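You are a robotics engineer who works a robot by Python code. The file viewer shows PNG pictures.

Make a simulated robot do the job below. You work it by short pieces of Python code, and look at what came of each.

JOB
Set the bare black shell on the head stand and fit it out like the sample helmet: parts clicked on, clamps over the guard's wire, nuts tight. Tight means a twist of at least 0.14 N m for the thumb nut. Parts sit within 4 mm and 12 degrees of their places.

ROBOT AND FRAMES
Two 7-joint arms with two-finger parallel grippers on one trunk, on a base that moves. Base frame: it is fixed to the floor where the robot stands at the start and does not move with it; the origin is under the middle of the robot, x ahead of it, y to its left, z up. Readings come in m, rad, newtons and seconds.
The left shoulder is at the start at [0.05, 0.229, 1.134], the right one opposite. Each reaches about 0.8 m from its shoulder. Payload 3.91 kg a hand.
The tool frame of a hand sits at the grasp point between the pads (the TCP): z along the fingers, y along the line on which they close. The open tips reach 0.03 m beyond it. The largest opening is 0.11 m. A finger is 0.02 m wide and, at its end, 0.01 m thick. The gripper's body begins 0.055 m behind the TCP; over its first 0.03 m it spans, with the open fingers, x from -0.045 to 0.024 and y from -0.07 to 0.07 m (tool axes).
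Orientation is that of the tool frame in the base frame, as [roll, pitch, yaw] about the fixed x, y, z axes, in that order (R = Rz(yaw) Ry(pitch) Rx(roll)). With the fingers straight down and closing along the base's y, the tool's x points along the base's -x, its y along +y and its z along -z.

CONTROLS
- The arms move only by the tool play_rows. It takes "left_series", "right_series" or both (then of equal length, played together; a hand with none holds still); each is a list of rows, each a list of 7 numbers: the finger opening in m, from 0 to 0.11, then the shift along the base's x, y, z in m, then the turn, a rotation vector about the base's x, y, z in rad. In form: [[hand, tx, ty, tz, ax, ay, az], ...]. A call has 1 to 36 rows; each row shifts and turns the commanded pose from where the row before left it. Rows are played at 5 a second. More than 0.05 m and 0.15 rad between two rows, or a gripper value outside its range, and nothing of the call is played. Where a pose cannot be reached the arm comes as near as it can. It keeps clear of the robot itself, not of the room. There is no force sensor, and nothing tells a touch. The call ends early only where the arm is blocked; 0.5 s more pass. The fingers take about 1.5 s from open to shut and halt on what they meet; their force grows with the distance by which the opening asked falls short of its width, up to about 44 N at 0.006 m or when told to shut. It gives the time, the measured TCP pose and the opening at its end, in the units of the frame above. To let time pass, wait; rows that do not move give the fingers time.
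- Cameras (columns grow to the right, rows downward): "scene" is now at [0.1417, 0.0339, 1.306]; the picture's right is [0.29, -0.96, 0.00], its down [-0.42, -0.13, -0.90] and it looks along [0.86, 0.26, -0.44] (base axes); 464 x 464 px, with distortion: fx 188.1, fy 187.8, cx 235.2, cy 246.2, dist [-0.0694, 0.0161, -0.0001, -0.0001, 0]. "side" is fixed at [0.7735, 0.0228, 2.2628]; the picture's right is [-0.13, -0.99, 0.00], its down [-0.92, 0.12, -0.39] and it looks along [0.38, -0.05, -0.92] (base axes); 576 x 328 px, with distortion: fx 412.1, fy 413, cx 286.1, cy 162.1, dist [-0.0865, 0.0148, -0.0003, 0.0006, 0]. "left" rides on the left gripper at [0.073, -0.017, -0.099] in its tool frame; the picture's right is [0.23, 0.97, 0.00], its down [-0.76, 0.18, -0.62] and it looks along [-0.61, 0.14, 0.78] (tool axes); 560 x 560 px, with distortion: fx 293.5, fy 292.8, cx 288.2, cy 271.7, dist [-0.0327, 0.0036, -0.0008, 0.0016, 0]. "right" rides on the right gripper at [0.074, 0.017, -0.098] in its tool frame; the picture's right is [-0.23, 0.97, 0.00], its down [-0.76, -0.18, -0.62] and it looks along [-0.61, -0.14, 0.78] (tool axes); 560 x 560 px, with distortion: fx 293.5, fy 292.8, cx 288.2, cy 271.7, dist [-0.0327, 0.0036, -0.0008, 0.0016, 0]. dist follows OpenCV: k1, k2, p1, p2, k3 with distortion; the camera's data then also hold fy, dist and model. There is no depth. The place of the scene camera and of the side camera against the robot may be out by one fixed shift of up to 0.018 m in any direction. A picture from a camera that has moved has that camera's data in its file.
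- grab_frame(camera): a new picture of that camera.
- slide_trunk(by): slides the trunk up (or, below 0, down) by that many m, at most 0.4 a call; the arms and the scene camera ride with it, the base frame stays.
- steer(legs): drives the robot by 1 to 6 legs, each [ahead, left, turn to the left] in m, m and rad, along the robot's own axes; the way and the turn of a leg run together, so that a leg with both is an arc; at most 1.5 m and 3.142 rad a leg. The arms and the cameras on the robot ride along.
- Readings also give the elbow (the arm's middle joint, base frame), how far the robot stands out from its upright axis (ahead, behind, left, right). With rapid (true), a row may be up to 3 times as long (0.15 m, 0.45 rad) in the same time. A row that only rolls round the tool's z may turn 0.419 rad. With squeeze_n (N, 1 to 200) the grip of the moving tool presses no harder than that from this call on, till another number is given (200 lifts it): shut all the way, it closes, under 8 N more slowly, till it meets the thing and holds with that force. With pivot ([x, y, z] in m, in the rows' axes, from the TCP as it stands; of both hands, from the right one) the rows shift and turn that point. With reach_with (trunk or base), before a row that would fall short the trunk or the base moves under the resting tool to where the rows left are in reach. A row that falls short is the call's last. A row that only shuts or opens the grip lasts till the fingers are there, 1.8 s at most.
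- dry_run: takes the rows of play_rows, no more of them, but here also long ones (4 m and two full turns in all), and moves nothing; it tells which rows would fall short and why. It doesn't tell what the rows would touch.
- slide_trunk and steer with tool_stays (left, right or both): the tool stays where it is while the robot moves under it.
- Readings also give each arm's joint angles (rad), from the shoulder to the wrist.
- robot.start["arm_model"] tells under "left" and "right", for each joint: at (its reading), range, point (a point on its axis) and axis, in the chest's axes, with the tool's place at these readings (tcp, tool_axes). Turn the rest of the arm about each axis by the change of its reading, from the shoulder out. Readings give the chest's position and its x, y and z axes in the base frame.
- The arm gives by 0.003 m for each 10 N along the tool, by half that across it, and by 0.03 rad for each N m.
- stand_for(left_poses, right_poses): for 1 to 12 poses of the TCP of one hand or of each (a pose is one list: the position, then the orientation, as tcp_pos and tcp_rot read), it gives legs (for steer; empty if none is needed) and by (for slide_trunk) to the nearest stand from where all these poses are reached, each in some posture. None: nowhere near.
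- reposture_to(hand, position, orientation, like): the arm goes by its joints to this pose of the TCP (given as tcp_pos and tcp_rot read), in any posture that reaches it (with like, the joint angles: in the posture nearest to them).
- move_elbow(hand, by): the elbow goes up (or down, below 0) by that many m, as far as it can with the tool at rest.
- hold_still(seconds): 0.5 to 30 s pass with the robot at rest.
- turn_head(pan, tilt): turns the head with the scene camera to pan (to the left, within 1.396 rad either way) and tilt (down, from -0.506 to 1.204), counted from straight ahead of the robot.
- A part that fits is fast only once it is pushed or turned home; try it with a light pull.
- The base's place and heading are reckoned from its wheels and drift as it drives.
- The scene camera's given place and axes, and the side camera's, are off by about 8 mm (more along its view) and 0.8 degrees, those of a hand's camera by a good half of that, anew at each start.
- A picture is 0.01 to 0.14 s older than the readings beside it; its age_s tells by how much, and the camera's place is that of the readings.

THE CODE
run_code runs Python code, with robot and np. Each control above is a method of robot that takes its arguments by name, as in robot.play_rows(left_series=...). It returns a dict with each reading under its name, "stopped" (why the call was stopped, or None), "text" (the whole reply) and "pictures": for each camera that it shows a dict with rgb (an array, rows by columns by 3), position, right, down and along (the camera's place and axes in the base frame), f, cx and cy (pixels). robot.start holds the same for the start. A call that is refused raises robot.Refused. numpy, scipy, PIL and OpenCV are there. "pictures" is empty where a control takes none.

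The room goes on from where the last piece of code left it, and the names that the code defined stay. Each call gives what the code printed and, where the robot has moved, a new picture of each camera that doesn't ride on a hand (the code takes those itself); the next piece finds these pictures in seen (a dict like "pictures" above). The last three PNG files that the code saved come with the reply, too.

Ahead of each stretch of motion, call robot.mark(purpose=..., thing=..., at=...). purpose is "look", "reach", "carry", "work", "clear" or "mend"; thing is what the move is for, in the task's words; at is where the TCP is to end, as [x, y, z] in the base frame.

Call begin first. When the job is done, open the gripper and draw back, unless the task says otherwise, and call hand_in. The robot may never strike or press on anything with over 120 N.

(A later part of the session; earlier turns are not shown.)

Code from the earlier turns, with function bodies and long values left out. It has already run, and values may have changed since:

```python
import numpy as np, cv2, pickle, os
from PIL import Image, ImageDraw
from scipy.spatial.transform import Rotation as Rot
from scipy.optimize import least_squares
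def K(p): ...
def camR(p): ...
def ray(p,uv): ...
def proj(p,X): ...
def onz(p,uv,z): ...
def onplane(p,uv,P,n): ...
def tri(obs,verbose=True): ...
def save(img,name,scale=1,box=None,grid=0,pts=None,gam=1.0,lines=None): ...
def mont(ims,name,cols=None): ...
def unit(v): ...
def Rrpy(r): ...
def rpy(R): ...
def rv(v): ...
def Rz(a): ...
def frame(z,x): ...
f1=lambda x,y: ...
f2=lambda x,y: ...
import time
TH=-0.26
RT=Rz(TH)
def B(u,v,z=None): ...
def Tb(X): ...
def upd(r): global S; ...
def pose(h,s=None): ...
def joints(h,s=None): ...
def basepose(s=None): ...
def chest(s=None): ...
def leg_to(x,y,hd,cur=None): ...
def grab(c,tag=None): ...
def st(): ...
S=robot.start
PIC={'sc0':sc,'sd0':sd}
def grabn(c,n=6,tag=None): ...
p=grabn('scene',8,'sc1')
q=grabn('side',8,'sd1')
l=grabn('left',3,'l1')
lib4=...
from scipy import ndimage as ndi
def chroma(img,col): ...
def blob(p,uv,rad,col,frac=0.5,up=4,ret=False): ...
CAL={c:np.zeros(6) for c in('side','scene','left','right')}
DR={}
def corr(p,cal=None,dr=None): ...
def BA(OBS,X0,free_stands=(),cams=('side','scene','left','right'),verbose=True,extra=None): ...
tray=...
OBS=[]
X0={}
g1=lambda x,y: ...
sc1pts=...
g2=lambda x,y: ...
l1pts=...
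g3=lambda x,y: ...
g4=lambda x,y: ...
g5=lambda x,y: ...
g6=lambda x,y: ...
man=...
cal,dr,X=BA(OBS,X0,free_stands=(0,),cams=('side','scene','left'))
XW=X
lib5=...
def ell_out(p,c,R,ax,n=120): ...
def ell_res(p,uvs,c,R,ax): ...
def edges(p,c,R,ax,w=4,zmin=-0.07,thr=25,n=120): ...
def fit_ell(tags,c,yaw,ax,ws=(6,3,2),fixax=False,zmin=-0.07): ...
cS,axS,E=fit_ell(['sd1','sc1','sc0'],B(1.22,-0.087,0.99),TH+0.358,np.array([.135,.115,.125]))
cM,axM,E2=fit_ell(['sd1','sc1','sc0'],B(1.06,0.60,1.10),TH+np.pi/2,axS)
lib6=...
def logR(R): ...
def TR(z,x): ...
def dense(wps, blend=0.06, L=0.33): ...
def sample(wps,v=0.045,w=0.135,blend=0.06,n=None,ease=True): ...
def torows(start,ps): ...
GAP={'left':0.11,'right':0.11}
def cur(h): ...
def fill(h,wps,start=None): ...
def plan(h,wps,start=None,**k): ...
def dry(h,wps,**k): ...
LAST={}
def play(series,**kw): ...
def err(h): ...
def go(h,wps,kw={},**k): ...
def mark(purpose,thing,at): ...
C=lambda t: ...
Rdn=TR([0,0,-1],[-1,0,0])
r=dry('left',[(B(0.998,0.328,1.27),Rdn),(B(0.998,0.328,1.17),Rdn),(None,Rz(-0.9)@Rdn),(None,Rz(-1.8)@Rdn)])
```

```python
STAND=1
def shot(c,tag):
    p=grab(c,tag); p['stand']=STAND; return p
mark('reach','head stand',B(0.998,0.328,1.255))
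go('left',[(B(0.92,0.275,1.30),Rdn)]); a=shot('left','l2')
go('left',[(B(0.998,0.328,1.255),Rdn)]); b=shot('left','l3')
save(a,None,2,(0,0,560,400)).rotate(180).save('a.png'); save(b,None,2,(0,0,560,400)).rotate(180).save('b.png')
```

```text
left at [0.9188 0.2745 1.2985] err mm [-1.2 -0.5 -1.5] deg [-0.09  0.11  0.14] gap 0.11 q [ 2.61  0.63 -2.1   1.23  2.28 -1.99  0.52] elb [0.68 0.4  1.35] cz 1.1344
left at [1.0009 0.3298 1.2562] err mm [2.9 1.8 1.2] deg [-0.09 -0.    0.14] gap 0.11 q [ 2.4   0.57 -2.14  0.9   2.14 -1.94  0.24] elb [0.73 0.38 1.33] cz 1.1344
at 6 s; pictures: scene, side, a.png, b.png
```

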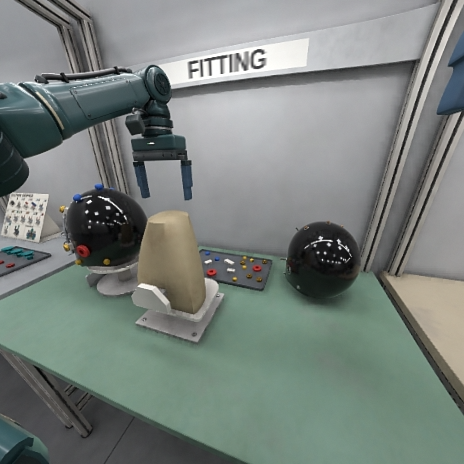

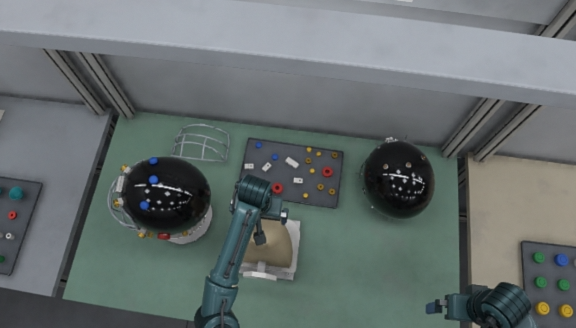

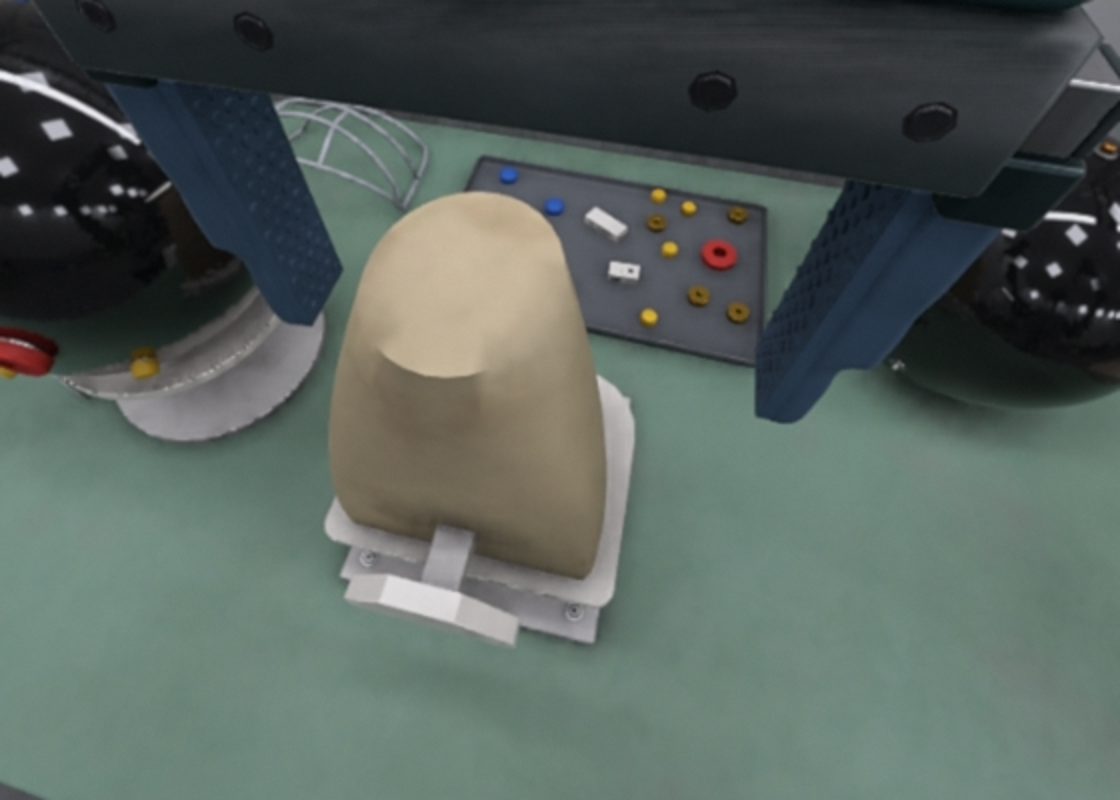

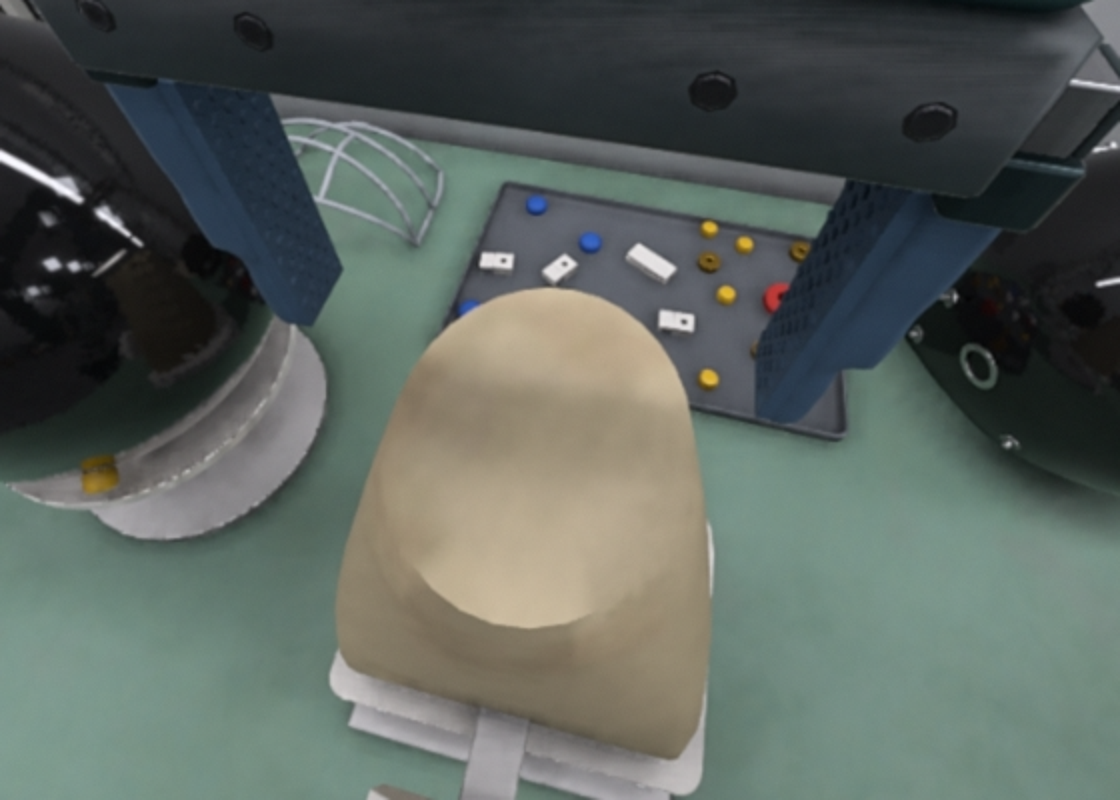

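```python
def autoobs(t,names,sig=.3):
    p=corr(PIC[t]); out=[]
    for n in names:
        uv=proj(p,XW[n]); d=np.linalg.norm(XW[n]-p['position'])
        c=blob(p,uv,tray[n][2]*p['f']/d,tray[n][1]); out.append((t,n,c,sig))
    return out
for n in('B3','C1','C3'): XW[n]=onz(C('sd1'),tray[n][0],0.888 if n=='B3' else 0.893)
OBS=[o for o in OBS if o[1] not in('B3','C3','sSnapF')]
OBS+=autoobs('l2',['B1','Y1','Y2','Y3','Y4','N1','N2','N3','N4','R2','C4','BU'])+autoobs('l3',['B1','B2','C1','C2','BU','Y1','Y2','Y3','Y4','N2','C4'])
h2=lambda x,y:((1119-x+.5)/2-.5,(799-y+.5)/2-.5)
for t,n,xy in [('l2','baseFR',(595,643)),('l2','baseFL',(340,576)),('l2','screwFR',(574,611)),('l2','restFL',(380,603)),('l2','restFR',(453,621)),('l2','restBR',(461,591)),('l2','restBL',(388,575)),('l2','sSnapB',(897,366)),('l3','sSnapB',(1010,442)),('l3','sEar',(979,366)),('l3','baseFL',(348,726)),('l2','mYB',(145,367)),('l3','mYB',(100,480))]:
    OBS.append((t,n,np.array(h2(*xy)),.6))
cal,dr,X=BA(OBS,XW,free_stands=(0,),cams=('side','scene','left')); CAL.update(cal); DR.update(dr); XW.update(X)
for n in('B1','Y4','baseFR','baseFL','baseBR','restFL','restFR','sEar','sV0'): print(n,Tb(XW[n]))
def beige(p):
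    a=p['rgb'].astype(float); return ((a[...,0]-a[...,2])>14)&(a[...,0]>a[...,1]-1)&(a[...,0]-a[...,2]<75)
uu,vv=np.meshgrid(np.arange(.88,1.12,.001),np.arange(.2,.45,.001))
for z in(1.20,1.195,1.19,1.18,1.17,1.16,1.15,1.1,1.05):
    P=np.c_[uu.ravel(),vv.ravel(),np.full(uu.size,z)]@RT.T; m=np.ones(uu.size,bool)
    for t in('sd1','sc1','sc0','l2','l3'):
        p=C(t); U=proj(p,P).round().astype(int); M=ndi.binary_closing(beige(p),iterations=2); ok=(U[:,0]>=0)&(U[:,1]>=0)&(U[:,0]<M.shape[1])&(U[:,1]<M.shape[0])
        m&=~ok|M[np.clip(U[:,1],0,M.shape[0]-1),np.clip(U[:,0],0,M.shape[1]-1)]
    if m.any(): print(z,uu.ravel()[m].min(),uu.ravel()[m].max(),vv.ravel()[m].min(),vv.ravel()[m].max())
```

```text
sd1 36 rms 0.29 worst screwFR [0.9 0.2]
sc1 35 rms 0.32 worst N2 [-1.1 -0. ]
l1 27 rms 0.40 worst mYB [-0.  -0.7]
sc0 11 rms 0.23 worst baseFL [ 0.3 -0.4]
l2 21 rms 0.91 worst mYB [1.2 1.1]
l3 15 rms 0.54 worst baseFL [-1.  -0.2]
side [-5.7  1.3 -9.9] [-0.11  0.   -0.37]
scene [-3.8 -2.6 -9.6] [ 0.41 -0.77 -0.38]
left [-1.6  0.6 -0. ] [-0.01 -0.61 -0.27]
{0: array([ 0.0049,  0.0027, -0.0044])}
B1 [1.3616 0.4142 0.885 ]
Y4 [1.1906 0.2182 0.888 ]
baseFR [0.8968 0.2214 0.8888]
baseFL [0.8954 0.4233 0.8867]
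baseBR [1.0949 0.2255 0.8898]
restFL [0.8719 0.342  1.0555]
restFR [0.8729 0.3035 1.0548]
sEar [1.2121 0.0244 0.9549]
sV0 [ 1.2525 -0.0777  1.1265]
1.2 0.89 0.9790000000000001 0.25600000000000006 0.3310000000000001
1.195 0.891 1.0070000000000001 0.25200000000000006 0.34200000000000014
1.19 0.892 1.032 0.25100000000000006 0.35800000000000015
1.18 0.893 1.0490000000000002 0.25000000000000006 0.37100000000000016
1.17 0.895 1.052 0.25000000000000006 0.37600000000000017
1.16 0.896 1.0550000000000002 0.24500000000000005 0.38000000000000017
1.15 0.897 1.0580000000000003 0.24400000000000005 0.3830000000000002
1.1 0.905 1.072 0.24100000000000005 0.3970000000000002
1.05 0.913 1.0860000000000003 0.24300000000000005 0.4060000000000002
at 6 s; pictures: none, as the robot has not moved
```

```python
def beige(p):
    a=p['rgb'].astype(float); m=((a[...,0]-a[...,2])>12)&(a[...,0]>a[...,1]+1)&(a[...,0]-a[...,2]<75)
    lab,n=ndi.label(m); U=proj(p,B(.99,.325,1.15)).round().astype(int); return ndi.binary_fill_holes(lab==lab[U[1],U[0]])
ims=[]
MS={t:beige(C(t)) for t in('sd1','sc1','sc0','l2','l3')}
for z in(1.20,1.195,1.19,1.18,1.17,1.16,1.15,1.1,1.05,1.0):
    P=np.c_[uu.ravel(),vv.ravel(),np.full(uu.size,z)]@RT.T; m=np.ones(uu.size,bool)
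    for t in MS:
        p=C(t); U=proj(p,P).round().astype(int); M=MS[t]
        m&=M[np.clip(U[:,1],0,M.shape[0]-1),np.clip(U[:,0],0,M.shape[1]-1)]
    ims.append(Image.fromarray((m.reshape(uu.shape)*255).astype(np.uint8)).convert('RGB'))
    if m.any(): print(z,np.array([uu.ravel()[m].min(),uu.ravel()[m].max(),vv.ravel()[m].min(),vv.ravel()[m].max()]))
mont(ims,'a.png',5)
mont([Image.fromarray((MS[t]*255).astype(np.uint8)).convert('RGB') for t in MS],'b.png',3)
```

```text
1.2 [0.927 0.985 0.279 0.331]
1.195 [0.927 1.01  0.277 0.344]
1.19 [0.927 1.037 0.276 0.358]
1.18 [0.927 1.049 0.274 0.371]
1.17 [0.927 1.051 0.271 0.376]
1.16 [0.926 1.054 0.269 0.38 ]
1.15 [0.926 1.057 0.267 0.384]
1.1 [0.925 1.071 0.255 0.397]
1.05 [0.925 1.086 0.244 0.406]
1.0 [0.925 1.1   0.235 0.413]
at 6 s; pictures: a.png, b.png
```

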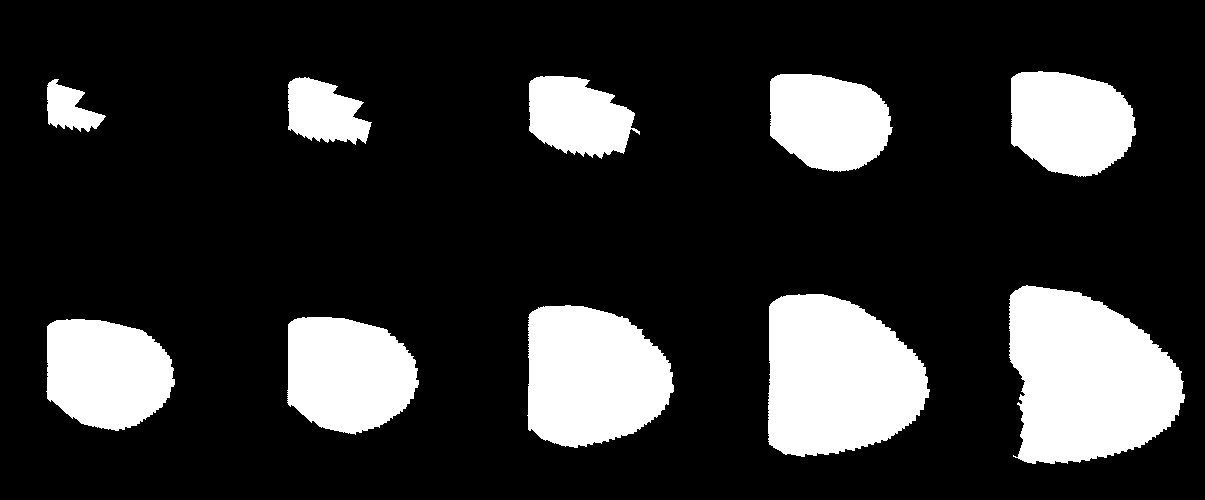

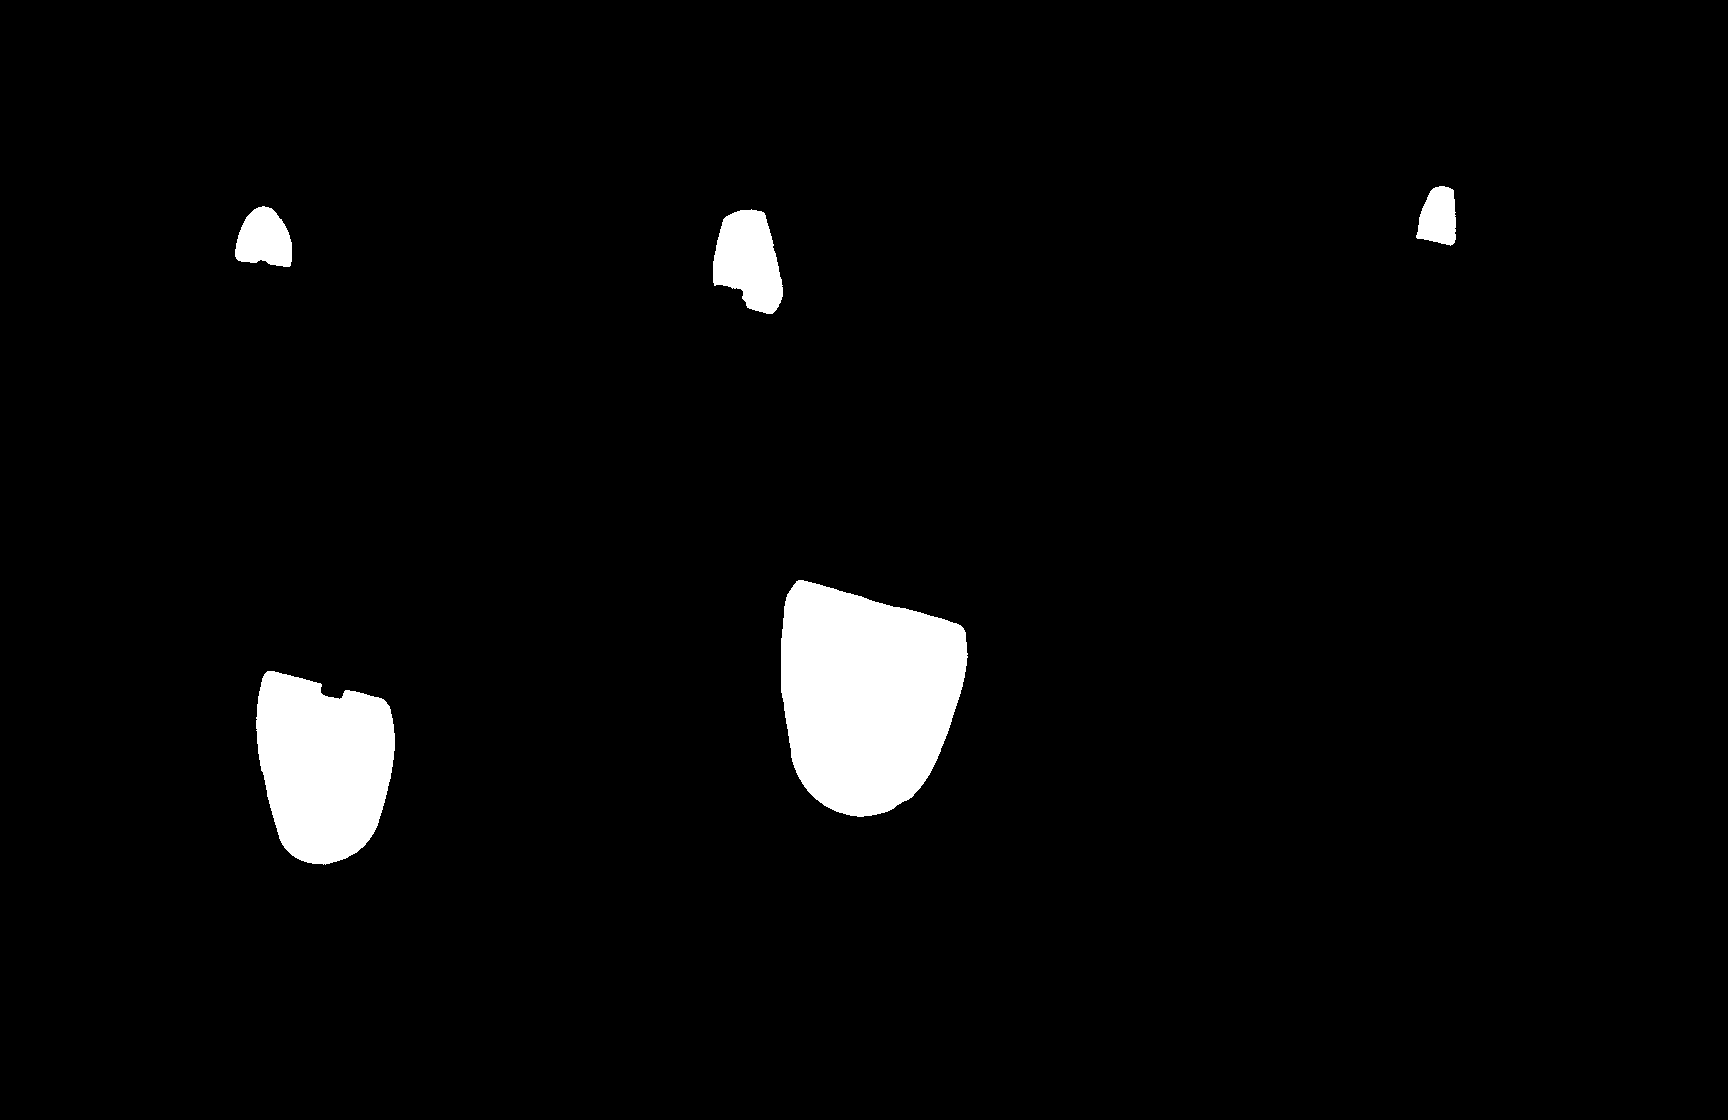

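```python
AX=np.array([0.996,0.3237])
mark('reach','head stand',B(*AX,1.201))
go('left',[(B(*AX,1.24),Rdn),(B(*AX,1.201),Rdn)],v=0.025)
a=shot('left','l4')
r=play({'left':[[0.08,0,0,0,0,0,0]]},squeeze_n=35); err('left')
a=shot('left','l5'); s0=shot('scene','sc2')
mark('work','head stand',B(*AX,1.201))
r=play({'left':[[0.08,0,0,0,0,0,-0.025]]*2}); err('left')
b=shot('left','l6'); s1=shot('scene','sc3')
mont([save(a,None,1.3,(0,0,560,400)).rotate(180),save(b,None,1.3,(0,0,560,400)).rotate(180),save(s0,None,4,(110,190,250,350)),save(s1,None,4,(110,190,250,350))],'a.png',2)
```

```text
left at [0.9958 0.3252 1.1994] err mm [-0.2  1.5 -1.6] deg [ 0.02  0.11 -0.44] gap 0.11 q [ 2.39  0.68 -2.17  1.16  2.14 -1.8   0.35] elb [0.72 0.41 1.31] cz 1.1357
left at [0.9971 0.326  1.1997] err mm [ 1.1  2.3 -1.3] deg [ 0.21 -0.   -0.26] gap 0.0996 q [ 2.39  0.68 -2.17  1.16  2.13 -1.8   0.35] elb [0.72 0.41 1.31] cz 1.1357
left at [0.9971 0.326  1.1997] err mm [ 1.1  2.3 -1.3] deg [ 0.21 -0.   -0.26] gap 0.0996 q [ 2.39  0.68 -2.16  1.15  2.13 -1.8   0.35] elb [0.72 0.41 1.31] cz 1.1357
at 9 s; pictures: scene, side, a.png
```

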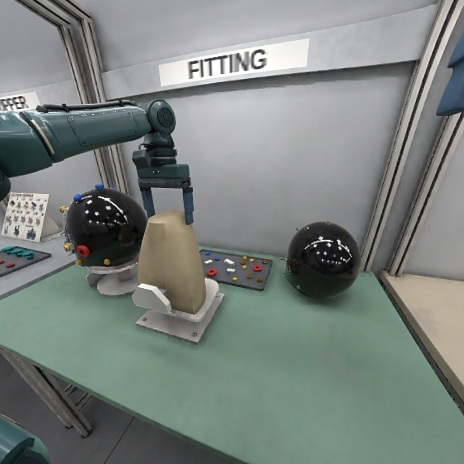

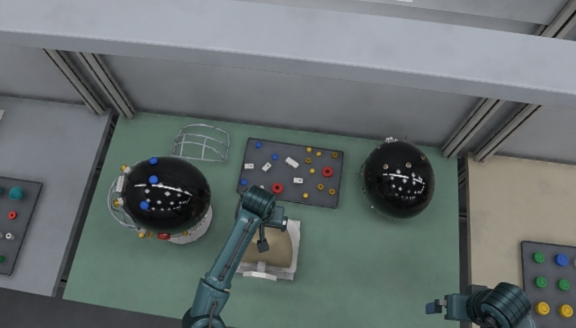

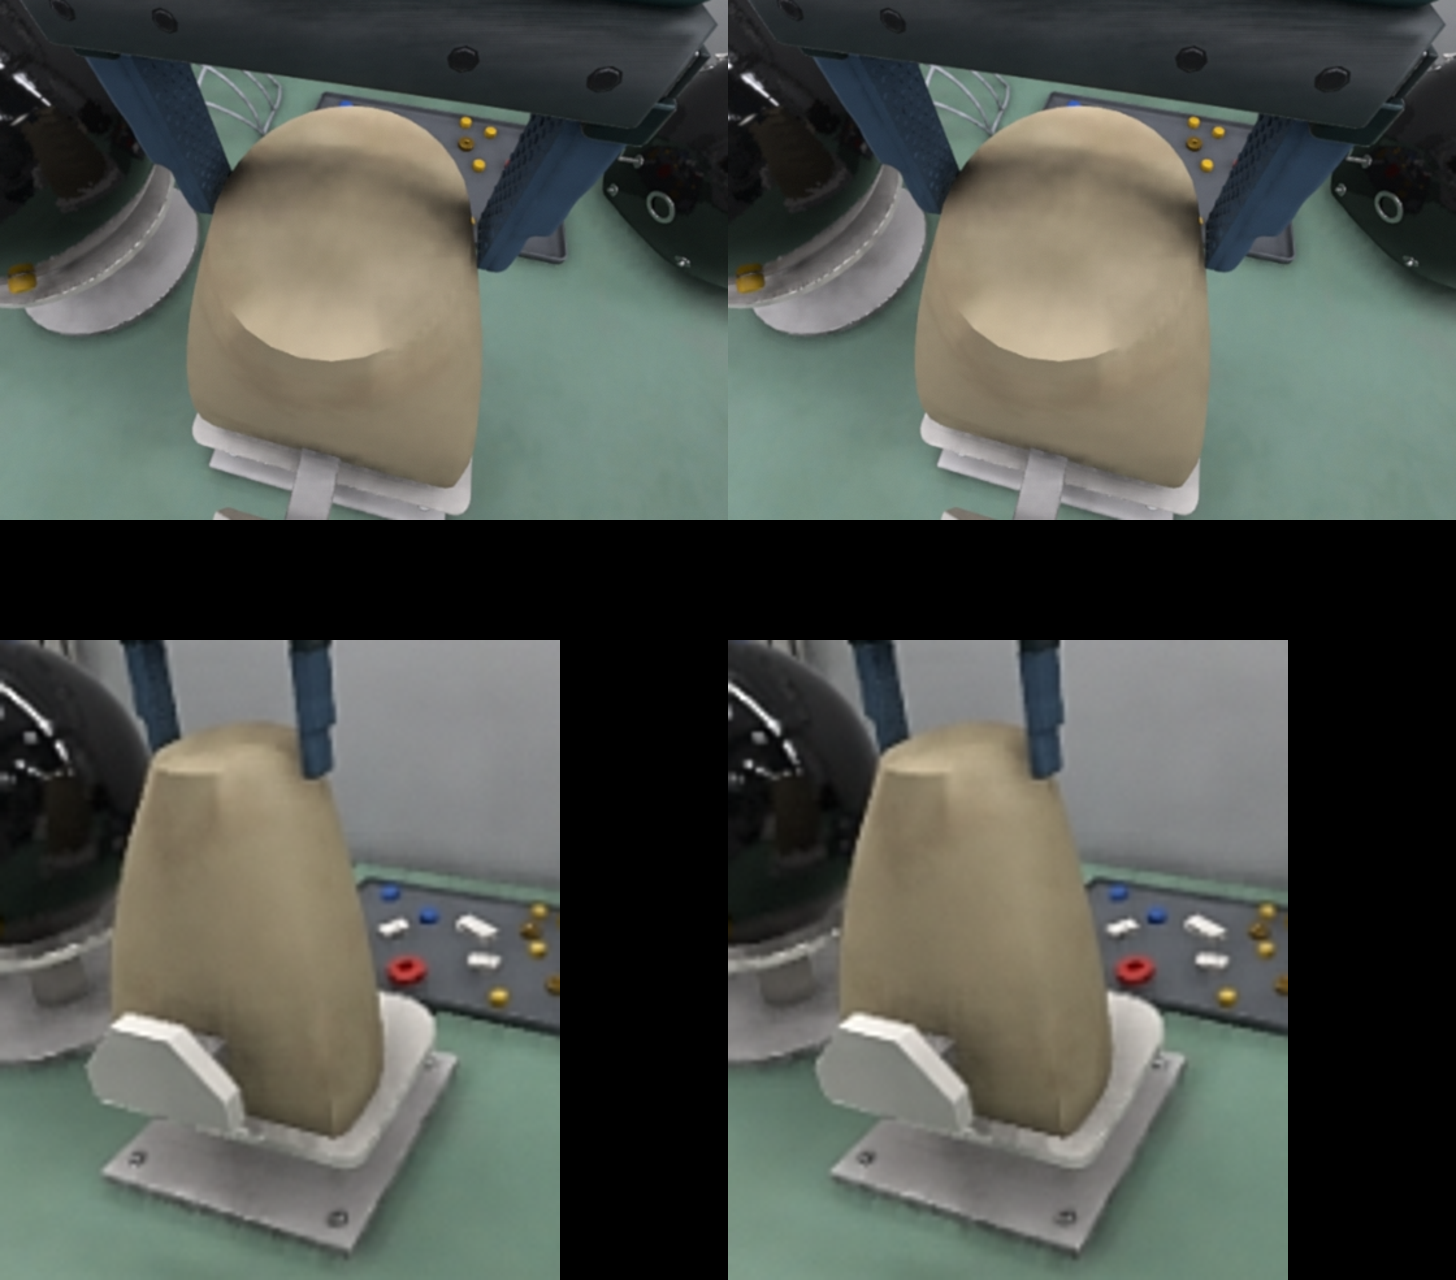

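```python
r=play({'left':[[0.08,0,0,0,0,0,-0.025]]*2+[[0.08,0,0,0,0,0,0]]}); err('left'); print(r['text'])
b=shot('left','l7'); s1=shot('scene','sc4')
mont([save(a,None,1.3,(0,0,560,400)).rotate(180),save(b,None,1.3,(0,0,560,400)).rotate(180)],'a.png',2)
```

```text
left at [0.9973 0.3259 1.1997] err mm [ 1.3  2.2 -1.3] deg [ 0.26  0.17 -0.32] gap 0.0996 q [ 2.38  0.68 -2.16  1.15  2.13 -1.81  0.34] elb [0.72 0.41 1.31] cz 1.1357
clock: 9.2
left_tcp_pos: [1.0476, 0.0586, 1.1997]
left_tcp_rot: [3.137, -0.003, 2.876]
left_finger_gap: 0.0996
left_joint angles: [2.384, 0.677, -2.159, 1.148, 2.129, -1.808, 0.344]
left_elbow: [0.8032, 0.2109, 1.3102]
right_tcp_pos: [0.7581, -0.3349, 1.374]
right_tcp_rot: [3.14, 0.0, 2.882]
right_finger_gap: 0.1101
right_joint angles: [2.869, 0.328, -2.115, 1.229, -0.445, 2.007, -2.33]
right_elbow: [0.5258, -0.4645, 1.4205]
left joints allow a turn about the tool's z of: [3.316, -2.793]
trunk travel left (down, up): [-0.354, 0.149]
robot x, y, heading: [0.4734, -0.1277, -0.26]
stands out: [0.553, 0.295, 0.481, 0.387]
chest position: [0.4727, -0.1273, 1.1357]
chest axes: [[0.9665, -0.2565, 0.0003], [0.2565, 0.9665, -0.0002], [-0.0003, 0.0002, 1.0]]
head pan, tilt: [0.293, 0.454]
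at 9 s; pictures: scene, side, a.png
```

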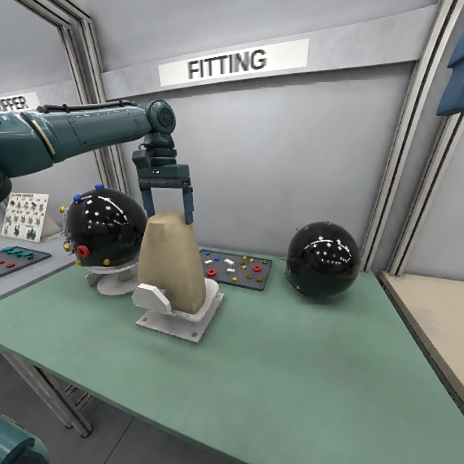

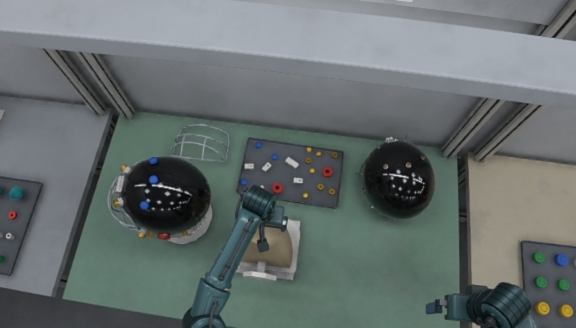

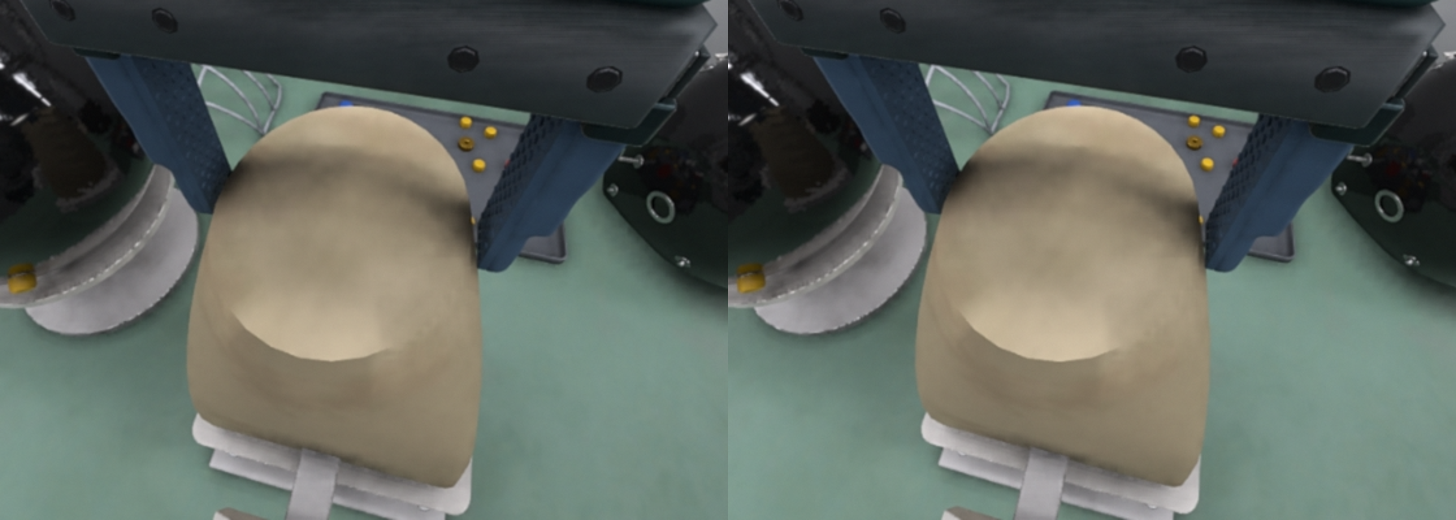

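```python
mark('clear','head stand',B(0.99,0.30,1.26))
r=play({'left':[[0.08,0,0,0,0,0,0.05]]*2+[[0.11,0,0,0,0,0,0]]+[[0.11,0,0,0.025,0,0,0]]*2},squeeze_n=200); err('left'); print(r['text'])
```

```text
left at [0.9976 0.3214 1.2514] err mm [ 1.6 -2.3 50.4] deg [ 0.26 -0.23 -0.43] gap 0.11 q [ 2.41  0.58 -2.14  0.96  2.15 -1.92  0.28] elb [0.72 0.38 1.33] cz 1.1352
clock: 10.9
left_tcp_pos: [1.0467, 0.0541, 1.2514]
left_tcp_rot: [3.137, 0.004, 2.874]
left_finger_gap: 0.11
left_joint angles: [2.412, 0.579, -2.136, 0.963, 2.15, -1.922, 0.279]
left_elbow: [0.798, 0.1829, 1.3265]
right_tcp_pos: [0.7583, -0.335, 1.3739]
right_tcp_rot: [3.14, 0.0, 2.882]
right_finger_gap: 0.1101
right_joint angles: [2.869, 0.326, -2.115, 1.227, -0.445, 2.009, -2.332]
right_elbow: [0.5258, -0.4645, 1.4205]
left joints allow a turn about the tool's z of: [3.316, -2.793]
trunk travel left (down, up): [-0.354, 0.149]
robot x, y, heading: [0.4734, -0.1276, -0.26]
stands out: [0.553, 0.295, 0.455, 0.387]
chest position: [0.4729, -0.1273, 1.1352]
chest axes: [[0.9665, -0.2566, 0.0001], [0.2566, 0.9665, -0.0001], [-0.0001, 0.0001, 1.0]]
head pan, tilt: [0.293, 0.454]
at 11 s; pictures: scene, side
```

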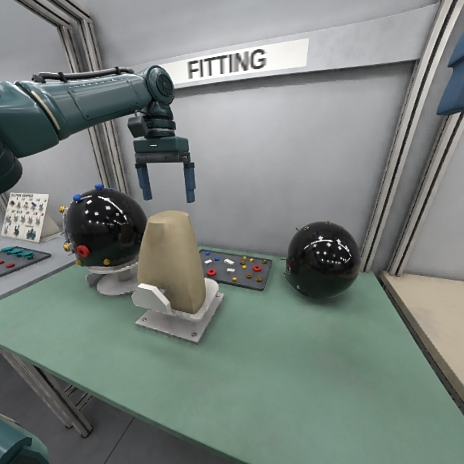

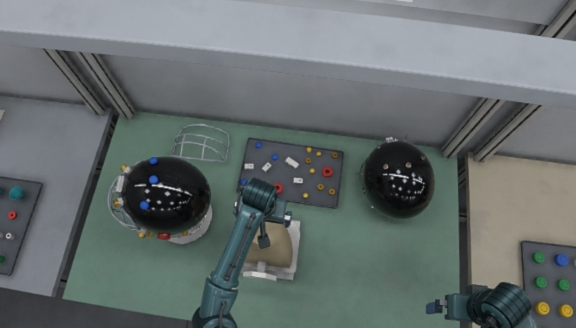

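```python
lib7=r'''
# planning is done in the bench frame (u,v,z)
def rotx(a):
    c,s=np.cos(a),np.sin(a);o=np.ones_like(a);z=0*a; return np.stack([np.stack([o,z,z],-1),np.stack([z,c,-s],-1),np.stack([z,s,c],-1)],-2)
def roty(a):
    c,s=np.cos(a),np.sin(a);o=np.ones_like(a);z=0*a; return np.stack([np.stack([c,z,s],-1),np.stack([z,o,z],-1),np.stack([-s,z,c],-1)],-2)
def rotz(a):
    c,s=np.cos(a),np.sin(a);o=np.ones_like(a);z=0*a; return np.stack([np.stack([c,-s,z],-1),np.stack([s,c,z],-1),np.stack([z,z,o],-1)],-2)
RNG=np.array(AM['left']['range']); R0=np.diag([-1.,1,-1]); EV=np.array([.02,0,-.31]); FV=np.array([-.02,0,-.30])
NPS=48; PS=np.linspace(-np.pi,np.pi,NPS,endpoint=False)
wrap=lambda a:(a+np.pi)%(2*np.pi)-np.pi
Q4=np.linspace(0.131,2.7,400); D4=np.linalg.norm(EV+(roty(-Q4)@FV),axis=1)
def ikall(h,p,R,base):
    # base=(u,v,heading,chest z); returns q[2,NPS,7], elbow[NPS,3], shoulder, wrist, d
    sg=1 if h=='left' else -1; Rb=Rz(base[2]); o=np.array([base[0],base[1],base[3]])
    Sh=np.array([.05,.229*sg,0]); Rc=Rb.T@R; W=Rb.T@(p-o)-.19*Rc[:,2]; w=W-Sh; d=np.linalg.norm(w)
    if d>D4[0] or d<D4[-1]: return None
    q4=np.interp(-d,-D4,Q4); R4=roty(np.array(-q4)); w0=EV+R4@FV; n0=w0/np.linalg.norm(w0); e0=unit(EV-n0*(EV@n0)); F0=np.c_[n0,e0,np.cross(n0,e0)]
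    n=w/d; dn=unit(np.array([0,0,-1.])+n*n[2]+1e-9); ot=np.cross(n,dn)*sg
    e=np.outer(np.cos(PS),dn)+np.outer(np.sin(PS),ot); F=np.stack([np.tile(n,(NPS,1)),e,np.cross(n,e)],-1); M=F@F0.T
    b=np.arcsin(np.clip(-M[:,1,2],-1,1)); a=np.arctan2(M[:,0,2],M[:,2,2]); c=np.arctan2(M[:,1,0],M[:,1,1])
    q1,q2,q3=-a,sg*b,sg*c
    q1=np.where(q1<-2.2,q1+2*np.pi,q1)
    A=np.stack([q1,q2,q3],-1); A2=np.stack([wrap(q1+np.pi-.9)+.9,np.pi-q2,wrap(q3+np.pi)],-1)
    mg=lambda A:np.minimum(A-RNG[:3,0],RNG[:3,1]-A).min(1)
    A=np.where((mg(A2)>mg(A))[:,None],A2,A)
    N=np.transpose(M@R4,(0,2,1))@(Rc@R0)
    b=np.arccos(np.clip(N[:,2,2],-1,1)); a=np.arctan2(N[:,1,2],N[:,0,2]); c=np.arctan2(N[:,2,1],-N[:,2,0])
    q=np.zeros((2,NPS,7)); q[:,:,:3]=A; q[:,:,3]=q4
    q[0,:,4:]=np.stack([sg*a,-b,sg*c],-1); q[1,:,4:]=np.stack([wrap(sg*(a+np.pi)),b,wrap(sg*(c+np.pi))],-1)
    return q,(Sh+M@EV)@Rb.T+o,Rb@Sh+o,Rb@W+o,d
def qmargin(q): return np.minimum(q-RNG[:,0],RNG[:,1]-q)
def sd_ell(P,c,ax,yaw=0):
    Q=(P-c)@Rz(yaw); k0=np.linalg.norm(Q/ax,axis=-1); k1=np.linalg.norm(Q/ax**2,axis=-1)+1e-9; return k0*(k0-1)/k1
def sd_box(P,lo,hi):
    lo=np.array(lo);hi=np.array(hi); d=np.abs(P-(lo+hi)/2)-(hi-lo)/2; return np.linalg.norm(np.maximum(d,0),axis=-1)+np.minimum(d.max(-1),0)
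def sd_cyl(P,c,r,z0,z1):
    d=np.stack([np.linalg.norm(P[...,:2]-np.array(c),axis=-1)-r,np.abs(P[...,2]-(z0+z1)/2)-(z1-z0)/2],-1); return np.linalg.norm(np.maximum(d,0),axis=-1)+np.minimum(d.max(-1),0)
def sd_sph(P,c,r): return np.linalg.norm(P-np.array(c),axis=-1)-r
def sd_helm(P,c,yaw):
    Q=P-c; up=sd_ell(P,c,np.array([.130,.113,.129]),yaw); lo=np.maximum(sd_ell(P,c,np.array([.130,.113,.165]),yaw),-.118-Q[...,2]); return np.where(Q[...,2]>0,up,lo)
def boxpts(lo,hi,n):
    g=np.stack(np.meshgrid(*[np.linspace(a,b,k) for a,b,k in zip(lo,hi,n)],indexing='ij'),-1).reshape(-1,3)
    return g[((g==np.array(lo))|(g==np.array(hi))).any(1)]
def handpts(h,gap,fingers=True):
    P=[np.c_[boxpts([-.045,-.07,-.115],[.024,.07,-.055],(4,7,3)),np.zeros(74)]]
    cy=-.017 if h=='left' else .017
    P.append(np.array([[.075,cy,-.108,.022],[.06,cy,-.125,.022],[.07,cy,-.145,.015],[0,0,-.135,.042],[0,0,-.16,.042],[0,0,-.19,.05]]))
    if fingers:
        for s in(1,-1):
            f=boxpts([-.01,gap/2,-.055],[.01,gap/2+.0105,.03],(2,2,7)); f[:,1]+=np.where((f[:,2]<.005)&(f[:,1]>gap/2+.001),.004,0); f[:,1]*=s; P.append(np.c_[f,np.zeros(len(f))])
    return np.concatenate(P)
def world(P,names=None,skip=()):
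    return {k:f(P) for k,f in WORLD.items() if k not in skip and (names is None or k in names)}
def handclear(h,p,R,gap,skip=(),fingers=True):
    H=handpts(h,gap,fingers); P=p+H[:,:3]@R.T; return {k:float((v-H[:,3]).min()) for k,v in world(P,skip=skip).items()}
TT=np.linspace(0,1,6)
def armclear(E,Sh,W,base,skip=()):
    P=np.concatenate([Sh+(E-Sh)[:,None]*TT[2:,None],E[:,None]+(W-E)[:,None]*TT[1:,None]],1); r=np.r_[[.062]*4,.058,.052,.045,.04,.045]
    d=np.min([v-r for v in world(P,skip=skip).values()],0).min(1)
    Q=(P-np.array([base[0],base[1],base[3]]))@Rz(base[2])
    s=np.minimum(sd_box(Q,[-.12,-.14,-.6],[.11,.14,.07]),sd_sph(Q,[.06,0,.19],.10))-r
    return d,s.min(1)
def evalpose(h,p,R,base,skip=()):
    r=ikall(h,p,R,base)
    if r is None: return None
    q,E,Sh,W,d=r; m=qmargin(q); m[...,3]+=0.0; c,s=armclear(E,Sh,W,base,skip)
    sc=np.minimum(m.min(-1),np.minimum(c*10,s*10+.15)[None])
    return sc,q,E,d
def pathscore(h,poses,bases,skip=(),ret=False):
    # best bottleneck score over continuous swivel paths, for each wrist branch
    best=None;hist=[]
    for i,(p,R) in enumerate(poses):
        r=evalpose(h,p,R,bases[i] if np.ndim(bases)>1 else bases,skip)
        if r is None: return (-9,None) if ret else -9
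        sc,q,E,d=r
        if best is None: best=sc
        else:
            c=[]
            for sh in(-2,-1,0,1,2):
                for fl in(0,1):
                    qb=np.roll(qp[::-1] if fl else qp,sh,1); bb=np.roll(best[::-1] if fl else best,sh,1)
                    c.append(np.where(np.abs(qb-q).max(-1)<1.2,bb,-5))
            best=np.minimum(np.max(c,0),sc)
        qp=q;hist.append((best,q,E,d))
    return (best.max(),hist) if ret else best.max()
def mybase():
    b=basepose(); t=Tb([b[0],b[1],0]); return np.array([t[0],t[1],b[2]-TH,S['chest position'][2]])
def tpose(h): p,R=pose(h); return RT.T@p,RT.T@R
'''
open('lib7.py','w').write(lib7); exec(lib7)
cS,axS,E=fit_ell(['sd1','sc1','sc0','l1'],cS,TH+0.358,axS,ws=(3,2),zmin=-0.02)
cM,_,E2=fit_ell(['sd1','sc1','sc0'],B(1.063,0.627,1.108),TH+np.pi/2,axS,ws=(4,3,2),fixax=True,zmin=-0.02)
for n in XW:
    if n[0]=='s' and n!='screwFR': print(n,(XW[n]-cS)@Rz(TH+.358))
    if n[0]=='m': print(n,(XW[n]-cM)@Rz(TH+np.pi/2),Tb(XW[n]))
ZT=0.877; cMt=Tb(cM); cSt=Tb(cS)
def sd_head(P):
    z=np.clip(P[...,2],.95,1.19); a=np.interp(z,[.95,1.0,1.1,1.19],[.11,.104,.076,.052]); b=np.interp(z,[.95,1.0,1.1,1.19],[.095,.09,.073,.046])
    k=np.hypot((P[...,0]-AX[0])/a,(P[...,1]-AX[1])/b); return np.maximum((k-1)*b,P[...,2]-1.192)
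WORLD={'table':lambda P:sd_box(P,[.742,-2,ZT-.04],[1.6,2,ZT]),'wall':lambda P:1.435-P[...,0],
'sample':lambda P:np.min([sd_helm(P,cMt,np.pi/2),sd_cyl(P,cMt[:2],.12,.975,.995),sd_cyl(P,cMt[:2],.085,ZT,.89),sd_cyl(P,cMt[:2],.025,ZT,.98)]+[sd_sph(P,Tb(XW[n]),r) for n,r in(('mR',.022),('mYB',.013),('mYF',.013),('mNS',.015),('mB0',.014),('mBL',.014))],0),
'stand':lambda P:np.min([sd_box(P,[.895,.222,ZT],[1.097,.425,.89]),sd_box(P,[.912,.222,.943],[1.11,.425,.956]),sd_box(P,[.871,.27,.995],[.887,.377,1.055])],0),
'head':sd_head}
b=mybase()
for h in('left','right'):
    q,E,Sh,W,d=ikall(h,*tpose(h),b); e=np.abs(q-joints(h)).max(-1); i=np.unravel_index(e.argmin(),e.shape); print(h,i,PS[i[1]],q[i],joints(h),E[i[1]],Tb(S[h+'_elbow']))
```

```text
[ 1.2498 -0.0781  0.9971] [0.1298 0.1125 0.1262] 0.7383160496353813 212
[1.0627 0.6308 1.1026] [0.1298 0.1125 0.1262] 1.1342813068175017 204
mB0 [ 0.0003 -0.0002  0.1339] [1.0629 0.6311 1.2365]
mBL [0.0148 0.0678 0.112 ] [0.9949 0.6456 1.2145]
mNS [ 0.0561  0.1235 -0.0314] [0.9392 0.6869 1.0712]
mNT [0.1131 0.0642 0.0703] [0.9986 0.7439 1.1728]
mR [-0.0086  0.1157 -0.0382] [0.9471 0.6222 1.0643]
mYB [-0.0593  0.09   -0.08  ] [0.9727 0.5715 1.0226]
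mYF [ 0.0524  0.1087 -0.093 ] [0.954  0.6832 1.0095]
sEar [ 0.0007  0.1093 -0.0422]
sSnapB [-0.0494  0.087  -0.0821]
sSnapF [ 0.0839  0.0924 -0.115 ]
sV0 [ 0.0027 -0.0005  0.1294]
sVL [0.0202 0.0629 0.1067]
sVR [ 0.0206 -0.0622  0.111 ]
left (np.int64(0), np.int64(39)) 1.9634954084936203 [ 2.431   0.5782 -2.1759  0.9761  2.1777 -1.9051  0.2744] [ 2.412  0.579 -2.136  0.963  2.15  -1.922  0.279] [0.7241 0.383  1.3314] [0.7242 0.3819 1.3265]
right (np.int64(1), np.int64(42)) 2.356194490192345 [ 2.8548  0.3365 -2.0863  1.2304 -0.4608  2.0147 -2.315 ] [ 2.869  0.326 -2.115  1.227 -0.445  2.009 -2.332] [ 0.6342 -0.3166  1.4186] [ 0.6275 -0.3137  1.4205]
at 11 s; pictures: none, as the robot has not moved
```

```python
D2R=np.pi/180
def h2grip(s,gam,beta,ry=0.1025,dz=-0.004):
    Rb=rv([0,beta,0]); R=Rb@frame([np.cos(gam),-s*np.sin(gam),0],[np.sin(gam),s*np.cos(gam),0])
    return np.array([0,s*ry,dz])-R@np.array([-.01,0,.03]),R
def h2poses(path,g): return [(c+Rz(a)@g[0],Rz(a)@g[1]) for c,a in path]
def lin(a,b,n): return [(a[0]+(b[0]-a[0])*t,a[1]+(b[1]-a[1])*t) for t in np.linspace(0,1,n)]
PH0=20.5*D2R; HC=np.array([AX[0],AX[1],1.072])
def hscore(h,ps,bases,gap=.11,skip=()):
    s=pathscore(h,ps,bases,skip); c=min(min(handclear(h,p,R,gap,skip).values()) for p,R in ps); return min(s,c*12)
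def score1(x,ret=False):
    gl,gr,bl,br,d,cu,cv,ph,cz=x; b=np.array([.49,0,0,cz]); c1=np.array([cu,cv,cSt[2]])
    path=lin((cSt,PH0+d),(c1,ph+d),7); out=[]
    for h,s,g,be in(('left',1,gl,bl),('right',-1,gr,br)): out.append(hscore(h,h2poses(path,h2grip(s,g,be)),b))
    return out if ret else min(out)
def es(f,x0,sg,lo,hi,n=25,pop=24,seed=0,tmax=50):
    rs=np.random.RandomState(seed); x=np.array(x0,float); sg=np.array(sg,float); best=(f(x),x); t0=time.time()
    for it in range(n):
        Xs=np.clip(x+sg*rs.randn(pop,len(x)),lo,hi); F=np.array([f(y) for y in Xs]); o=np.argsort(-F)[:pop//4]
        if F[o[0]]>best[0]: best=(F[o[0]],Xs[o[0]])
        El=np.r_[Xs[o],[best[1]]]; sg=0.7*sg+0.3*np.sqrt(((El-x)**2).mean(0))*1.1; x=El.mean(0)
        if time.time()-t0>tmax: break
    return best
print(os.cpu_count())
for ph in(80,100):
    t0=time.time()
    f=lambda y:score1(np.r_[y[:7],ph*D2R,y[7]])
    v,y=es(f,[1.1,.3,.5,.5,0,.95,-.05,1.25],[.3,.15,.3,.3,.08,.04,.05,.05],[.2,.2,0,0,-.17,.88,-.2,1.0],[1.55,1.2,1.3,1.3,.17,1.1,.06,1.28],tmax=25)
    print(ph,round(v,3),np.degrees(y[:5]).round(0),y[5:],time.time()-t0)
```

```text
2
80 0.46 [15. 21. 50. 17. -8.] [0.9853 0.0524 1.0848] 25.33100652694702
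100 0.41 [20. 14. 63. 15. -4.] [0.9171 0.0599 1.105 ] 26.264768600463867
at 11 s; pictures: none, as the robot has not moved
```

```python
def ellpath_score(h,path,ps,bases,shellyaw_off=0.):
    # shell moves with the hands: test arm/hand against it in its own frame
    s=9;hist=None
    W0=dict(WORLD); best=None
    for i,((c,a),(p,R)) in enumerate(zip(path,ps)):
        WORLD['shell']=lambda P,c=c,a=a:sd_helm(P,c,a+shellyaw_off)+0.015
        r=evalpose(h,p,R,bases[i] if np.ndim(bases)>1 else bases); del WORLD['shell']
        if r is None: return -9
        sc,q,E,d=r
        if best is None: best=sc
        else:
            cc=[]
            for sh in(-3,-2,-1,0,1,2,3):
                cc.append(np.where(np.abs(np.roll(qp,sh,1)-q).max(-1)<1.3,np.roll(best,sh,1),-5))
            best=np.minimum(np.max(cc,0),sc)
        qp=q; s=min(s,12*min(handclear(h,p,R,.11).values()))
    c,a=path[0];p,R=ps[0]; H=handpts(h,.11,False); s=min(s,20*(sd_helm(p+H[:,:3]@R.T,c,a+shellyaw_off)-H[:,3]).min()+.1)
    return min(s,best.max())
def path1(d,c1,ph): return lin((cSt,PH0+d),(c1,ph+d),7)
def path2(d,c1,ph):
    a0=ph-np.pi+d; up=np.array([0,0,1.]); top=np.r_[HC[:2],1.33]
    m=np.r_[c1[:2]+(HC[:2]-c1[:2])*.15,1.29]
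    return lin((c1,a0),(m,a0+(d-a0)*.6),5)+lin((m,a0+(d-a0)*.6),(top,d),3)[1:]+lin((top,d),(HC,d),3)[1:]
def sc1(y,c1,ph,ret=False):
    gl,gr,bl,br,d,cz=y; P=path1(d,c1,ph); b=np.array([.49,0,0,cz])
    o=[ellpath_score(h,P,h2poses(P,h2grip(s,g,be)),b,-d) for h,s,g,be in(('left',1,gl,bl),('right',-1,gr,br))]; return o if ret else min(o)
def sc2(y,c1,ph,ret=False):
    gl,gr,bl,br,d,cz=y[:6]; P=path2(d,c1,ph); b=np.array([.49,0,0,cz]) if len(y)==6 else np.r_[y[6:9],cz]
    o=[ellpath_score(h,P,h2poses(P,h2grip(s,g,be)),b,-d) for h,s,g,be in(('left',1,gl,bl),('right',-1,gr,br))]; return o if ret else min(o)
for ph,cv in((100,-.03),(110,0.0)):
    f=lambda y:sc2(y[:6],np.array([y[6],y[7],cSt[2]]),ph*D2R)
    v,y=es(f,[.35,.4,.3,1.0,.05,1.22,.95,cv],[.1,.3,.3,.3,.08,.05,.04,.05],[.3,.3,0,0,-.17,1.0,.88,-.2],[1.2,1.55,1.3,1.4,.17,1.28,1.1,.05],tmax=40)
    print(ph,round(v,3),np.degrees(y[:5]).round(0),y[5:])
```

```text
100 0.196 [18. 20. 60. 40.  1.] [ 1.193   0.9703 -0.0715]
110 0.222 [18. 17. 52. 34.  5.] [ 1.2142  1.0168 -0.0802]
at 11 s; pictures: none, as the robot has not moved
```

```python
def fj(y):
    c1=np.array([y[12],y[13],cSt[2]]); a=sc2(y[6:12],c1,y[14])
    if a<0.05: return a
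    b=sc1(y[:6],c1,y[14]); return min(a,b)+0.1*(a+b)
y0=np.r_[np.array([20,18,63,15,-4])*D2R,1.11,np.array([18,18,55,36,3])*D2R,1.2,.99,-.075,105*D2R]
sg=np.r_[.15,.1,.15,.15,.05,.04,.1,.1,.15,.15,.05,.04,.03,.03,.1]
lo=np.r_[.3,.3,0,0,-.14,1.0,.3,.3,0,0,-.14,1.0,.88,-.2,1.3]; hi=np.r_[1.55,1.2,1.4,1.3,.14,1.28,1.2,1.55,1.4,1.4,.14,1.28,1.1,.05,2.2]
t0=time.time(); v,yj=es(fj,y0,sg,lo,hi,n=60,pop=28,tmax=200); print(time.time()-t0)
c1=np.array([yj[12],yj[13],cSt[2]])
print(v,np.degrees(yj[:5]).round(0),yj[5],np.degrees(yj[6:11]).round(0),yj[11:14],np.degrees(yj[14]),sc1(yj[:6],c1,yj[14],True),sc2(yj[6:12],c1,yj[14],True))
```

```text
185.60440921783447
0.3130070294456937 [25. 21. 59. 27. -7.] 1.0856839740208293 [17. 27. 55. 55.  8.] [ 1.2411  0.9727 -0.0057] 90.58915599901317 [np.float64(0.33585940380672896), np.float64(0.3577329470458449)] [np.float64(0.2540191718772916), np.float64(0.2573041911784153)]
at 11 s; pictures: none, as the robot has not moved
```

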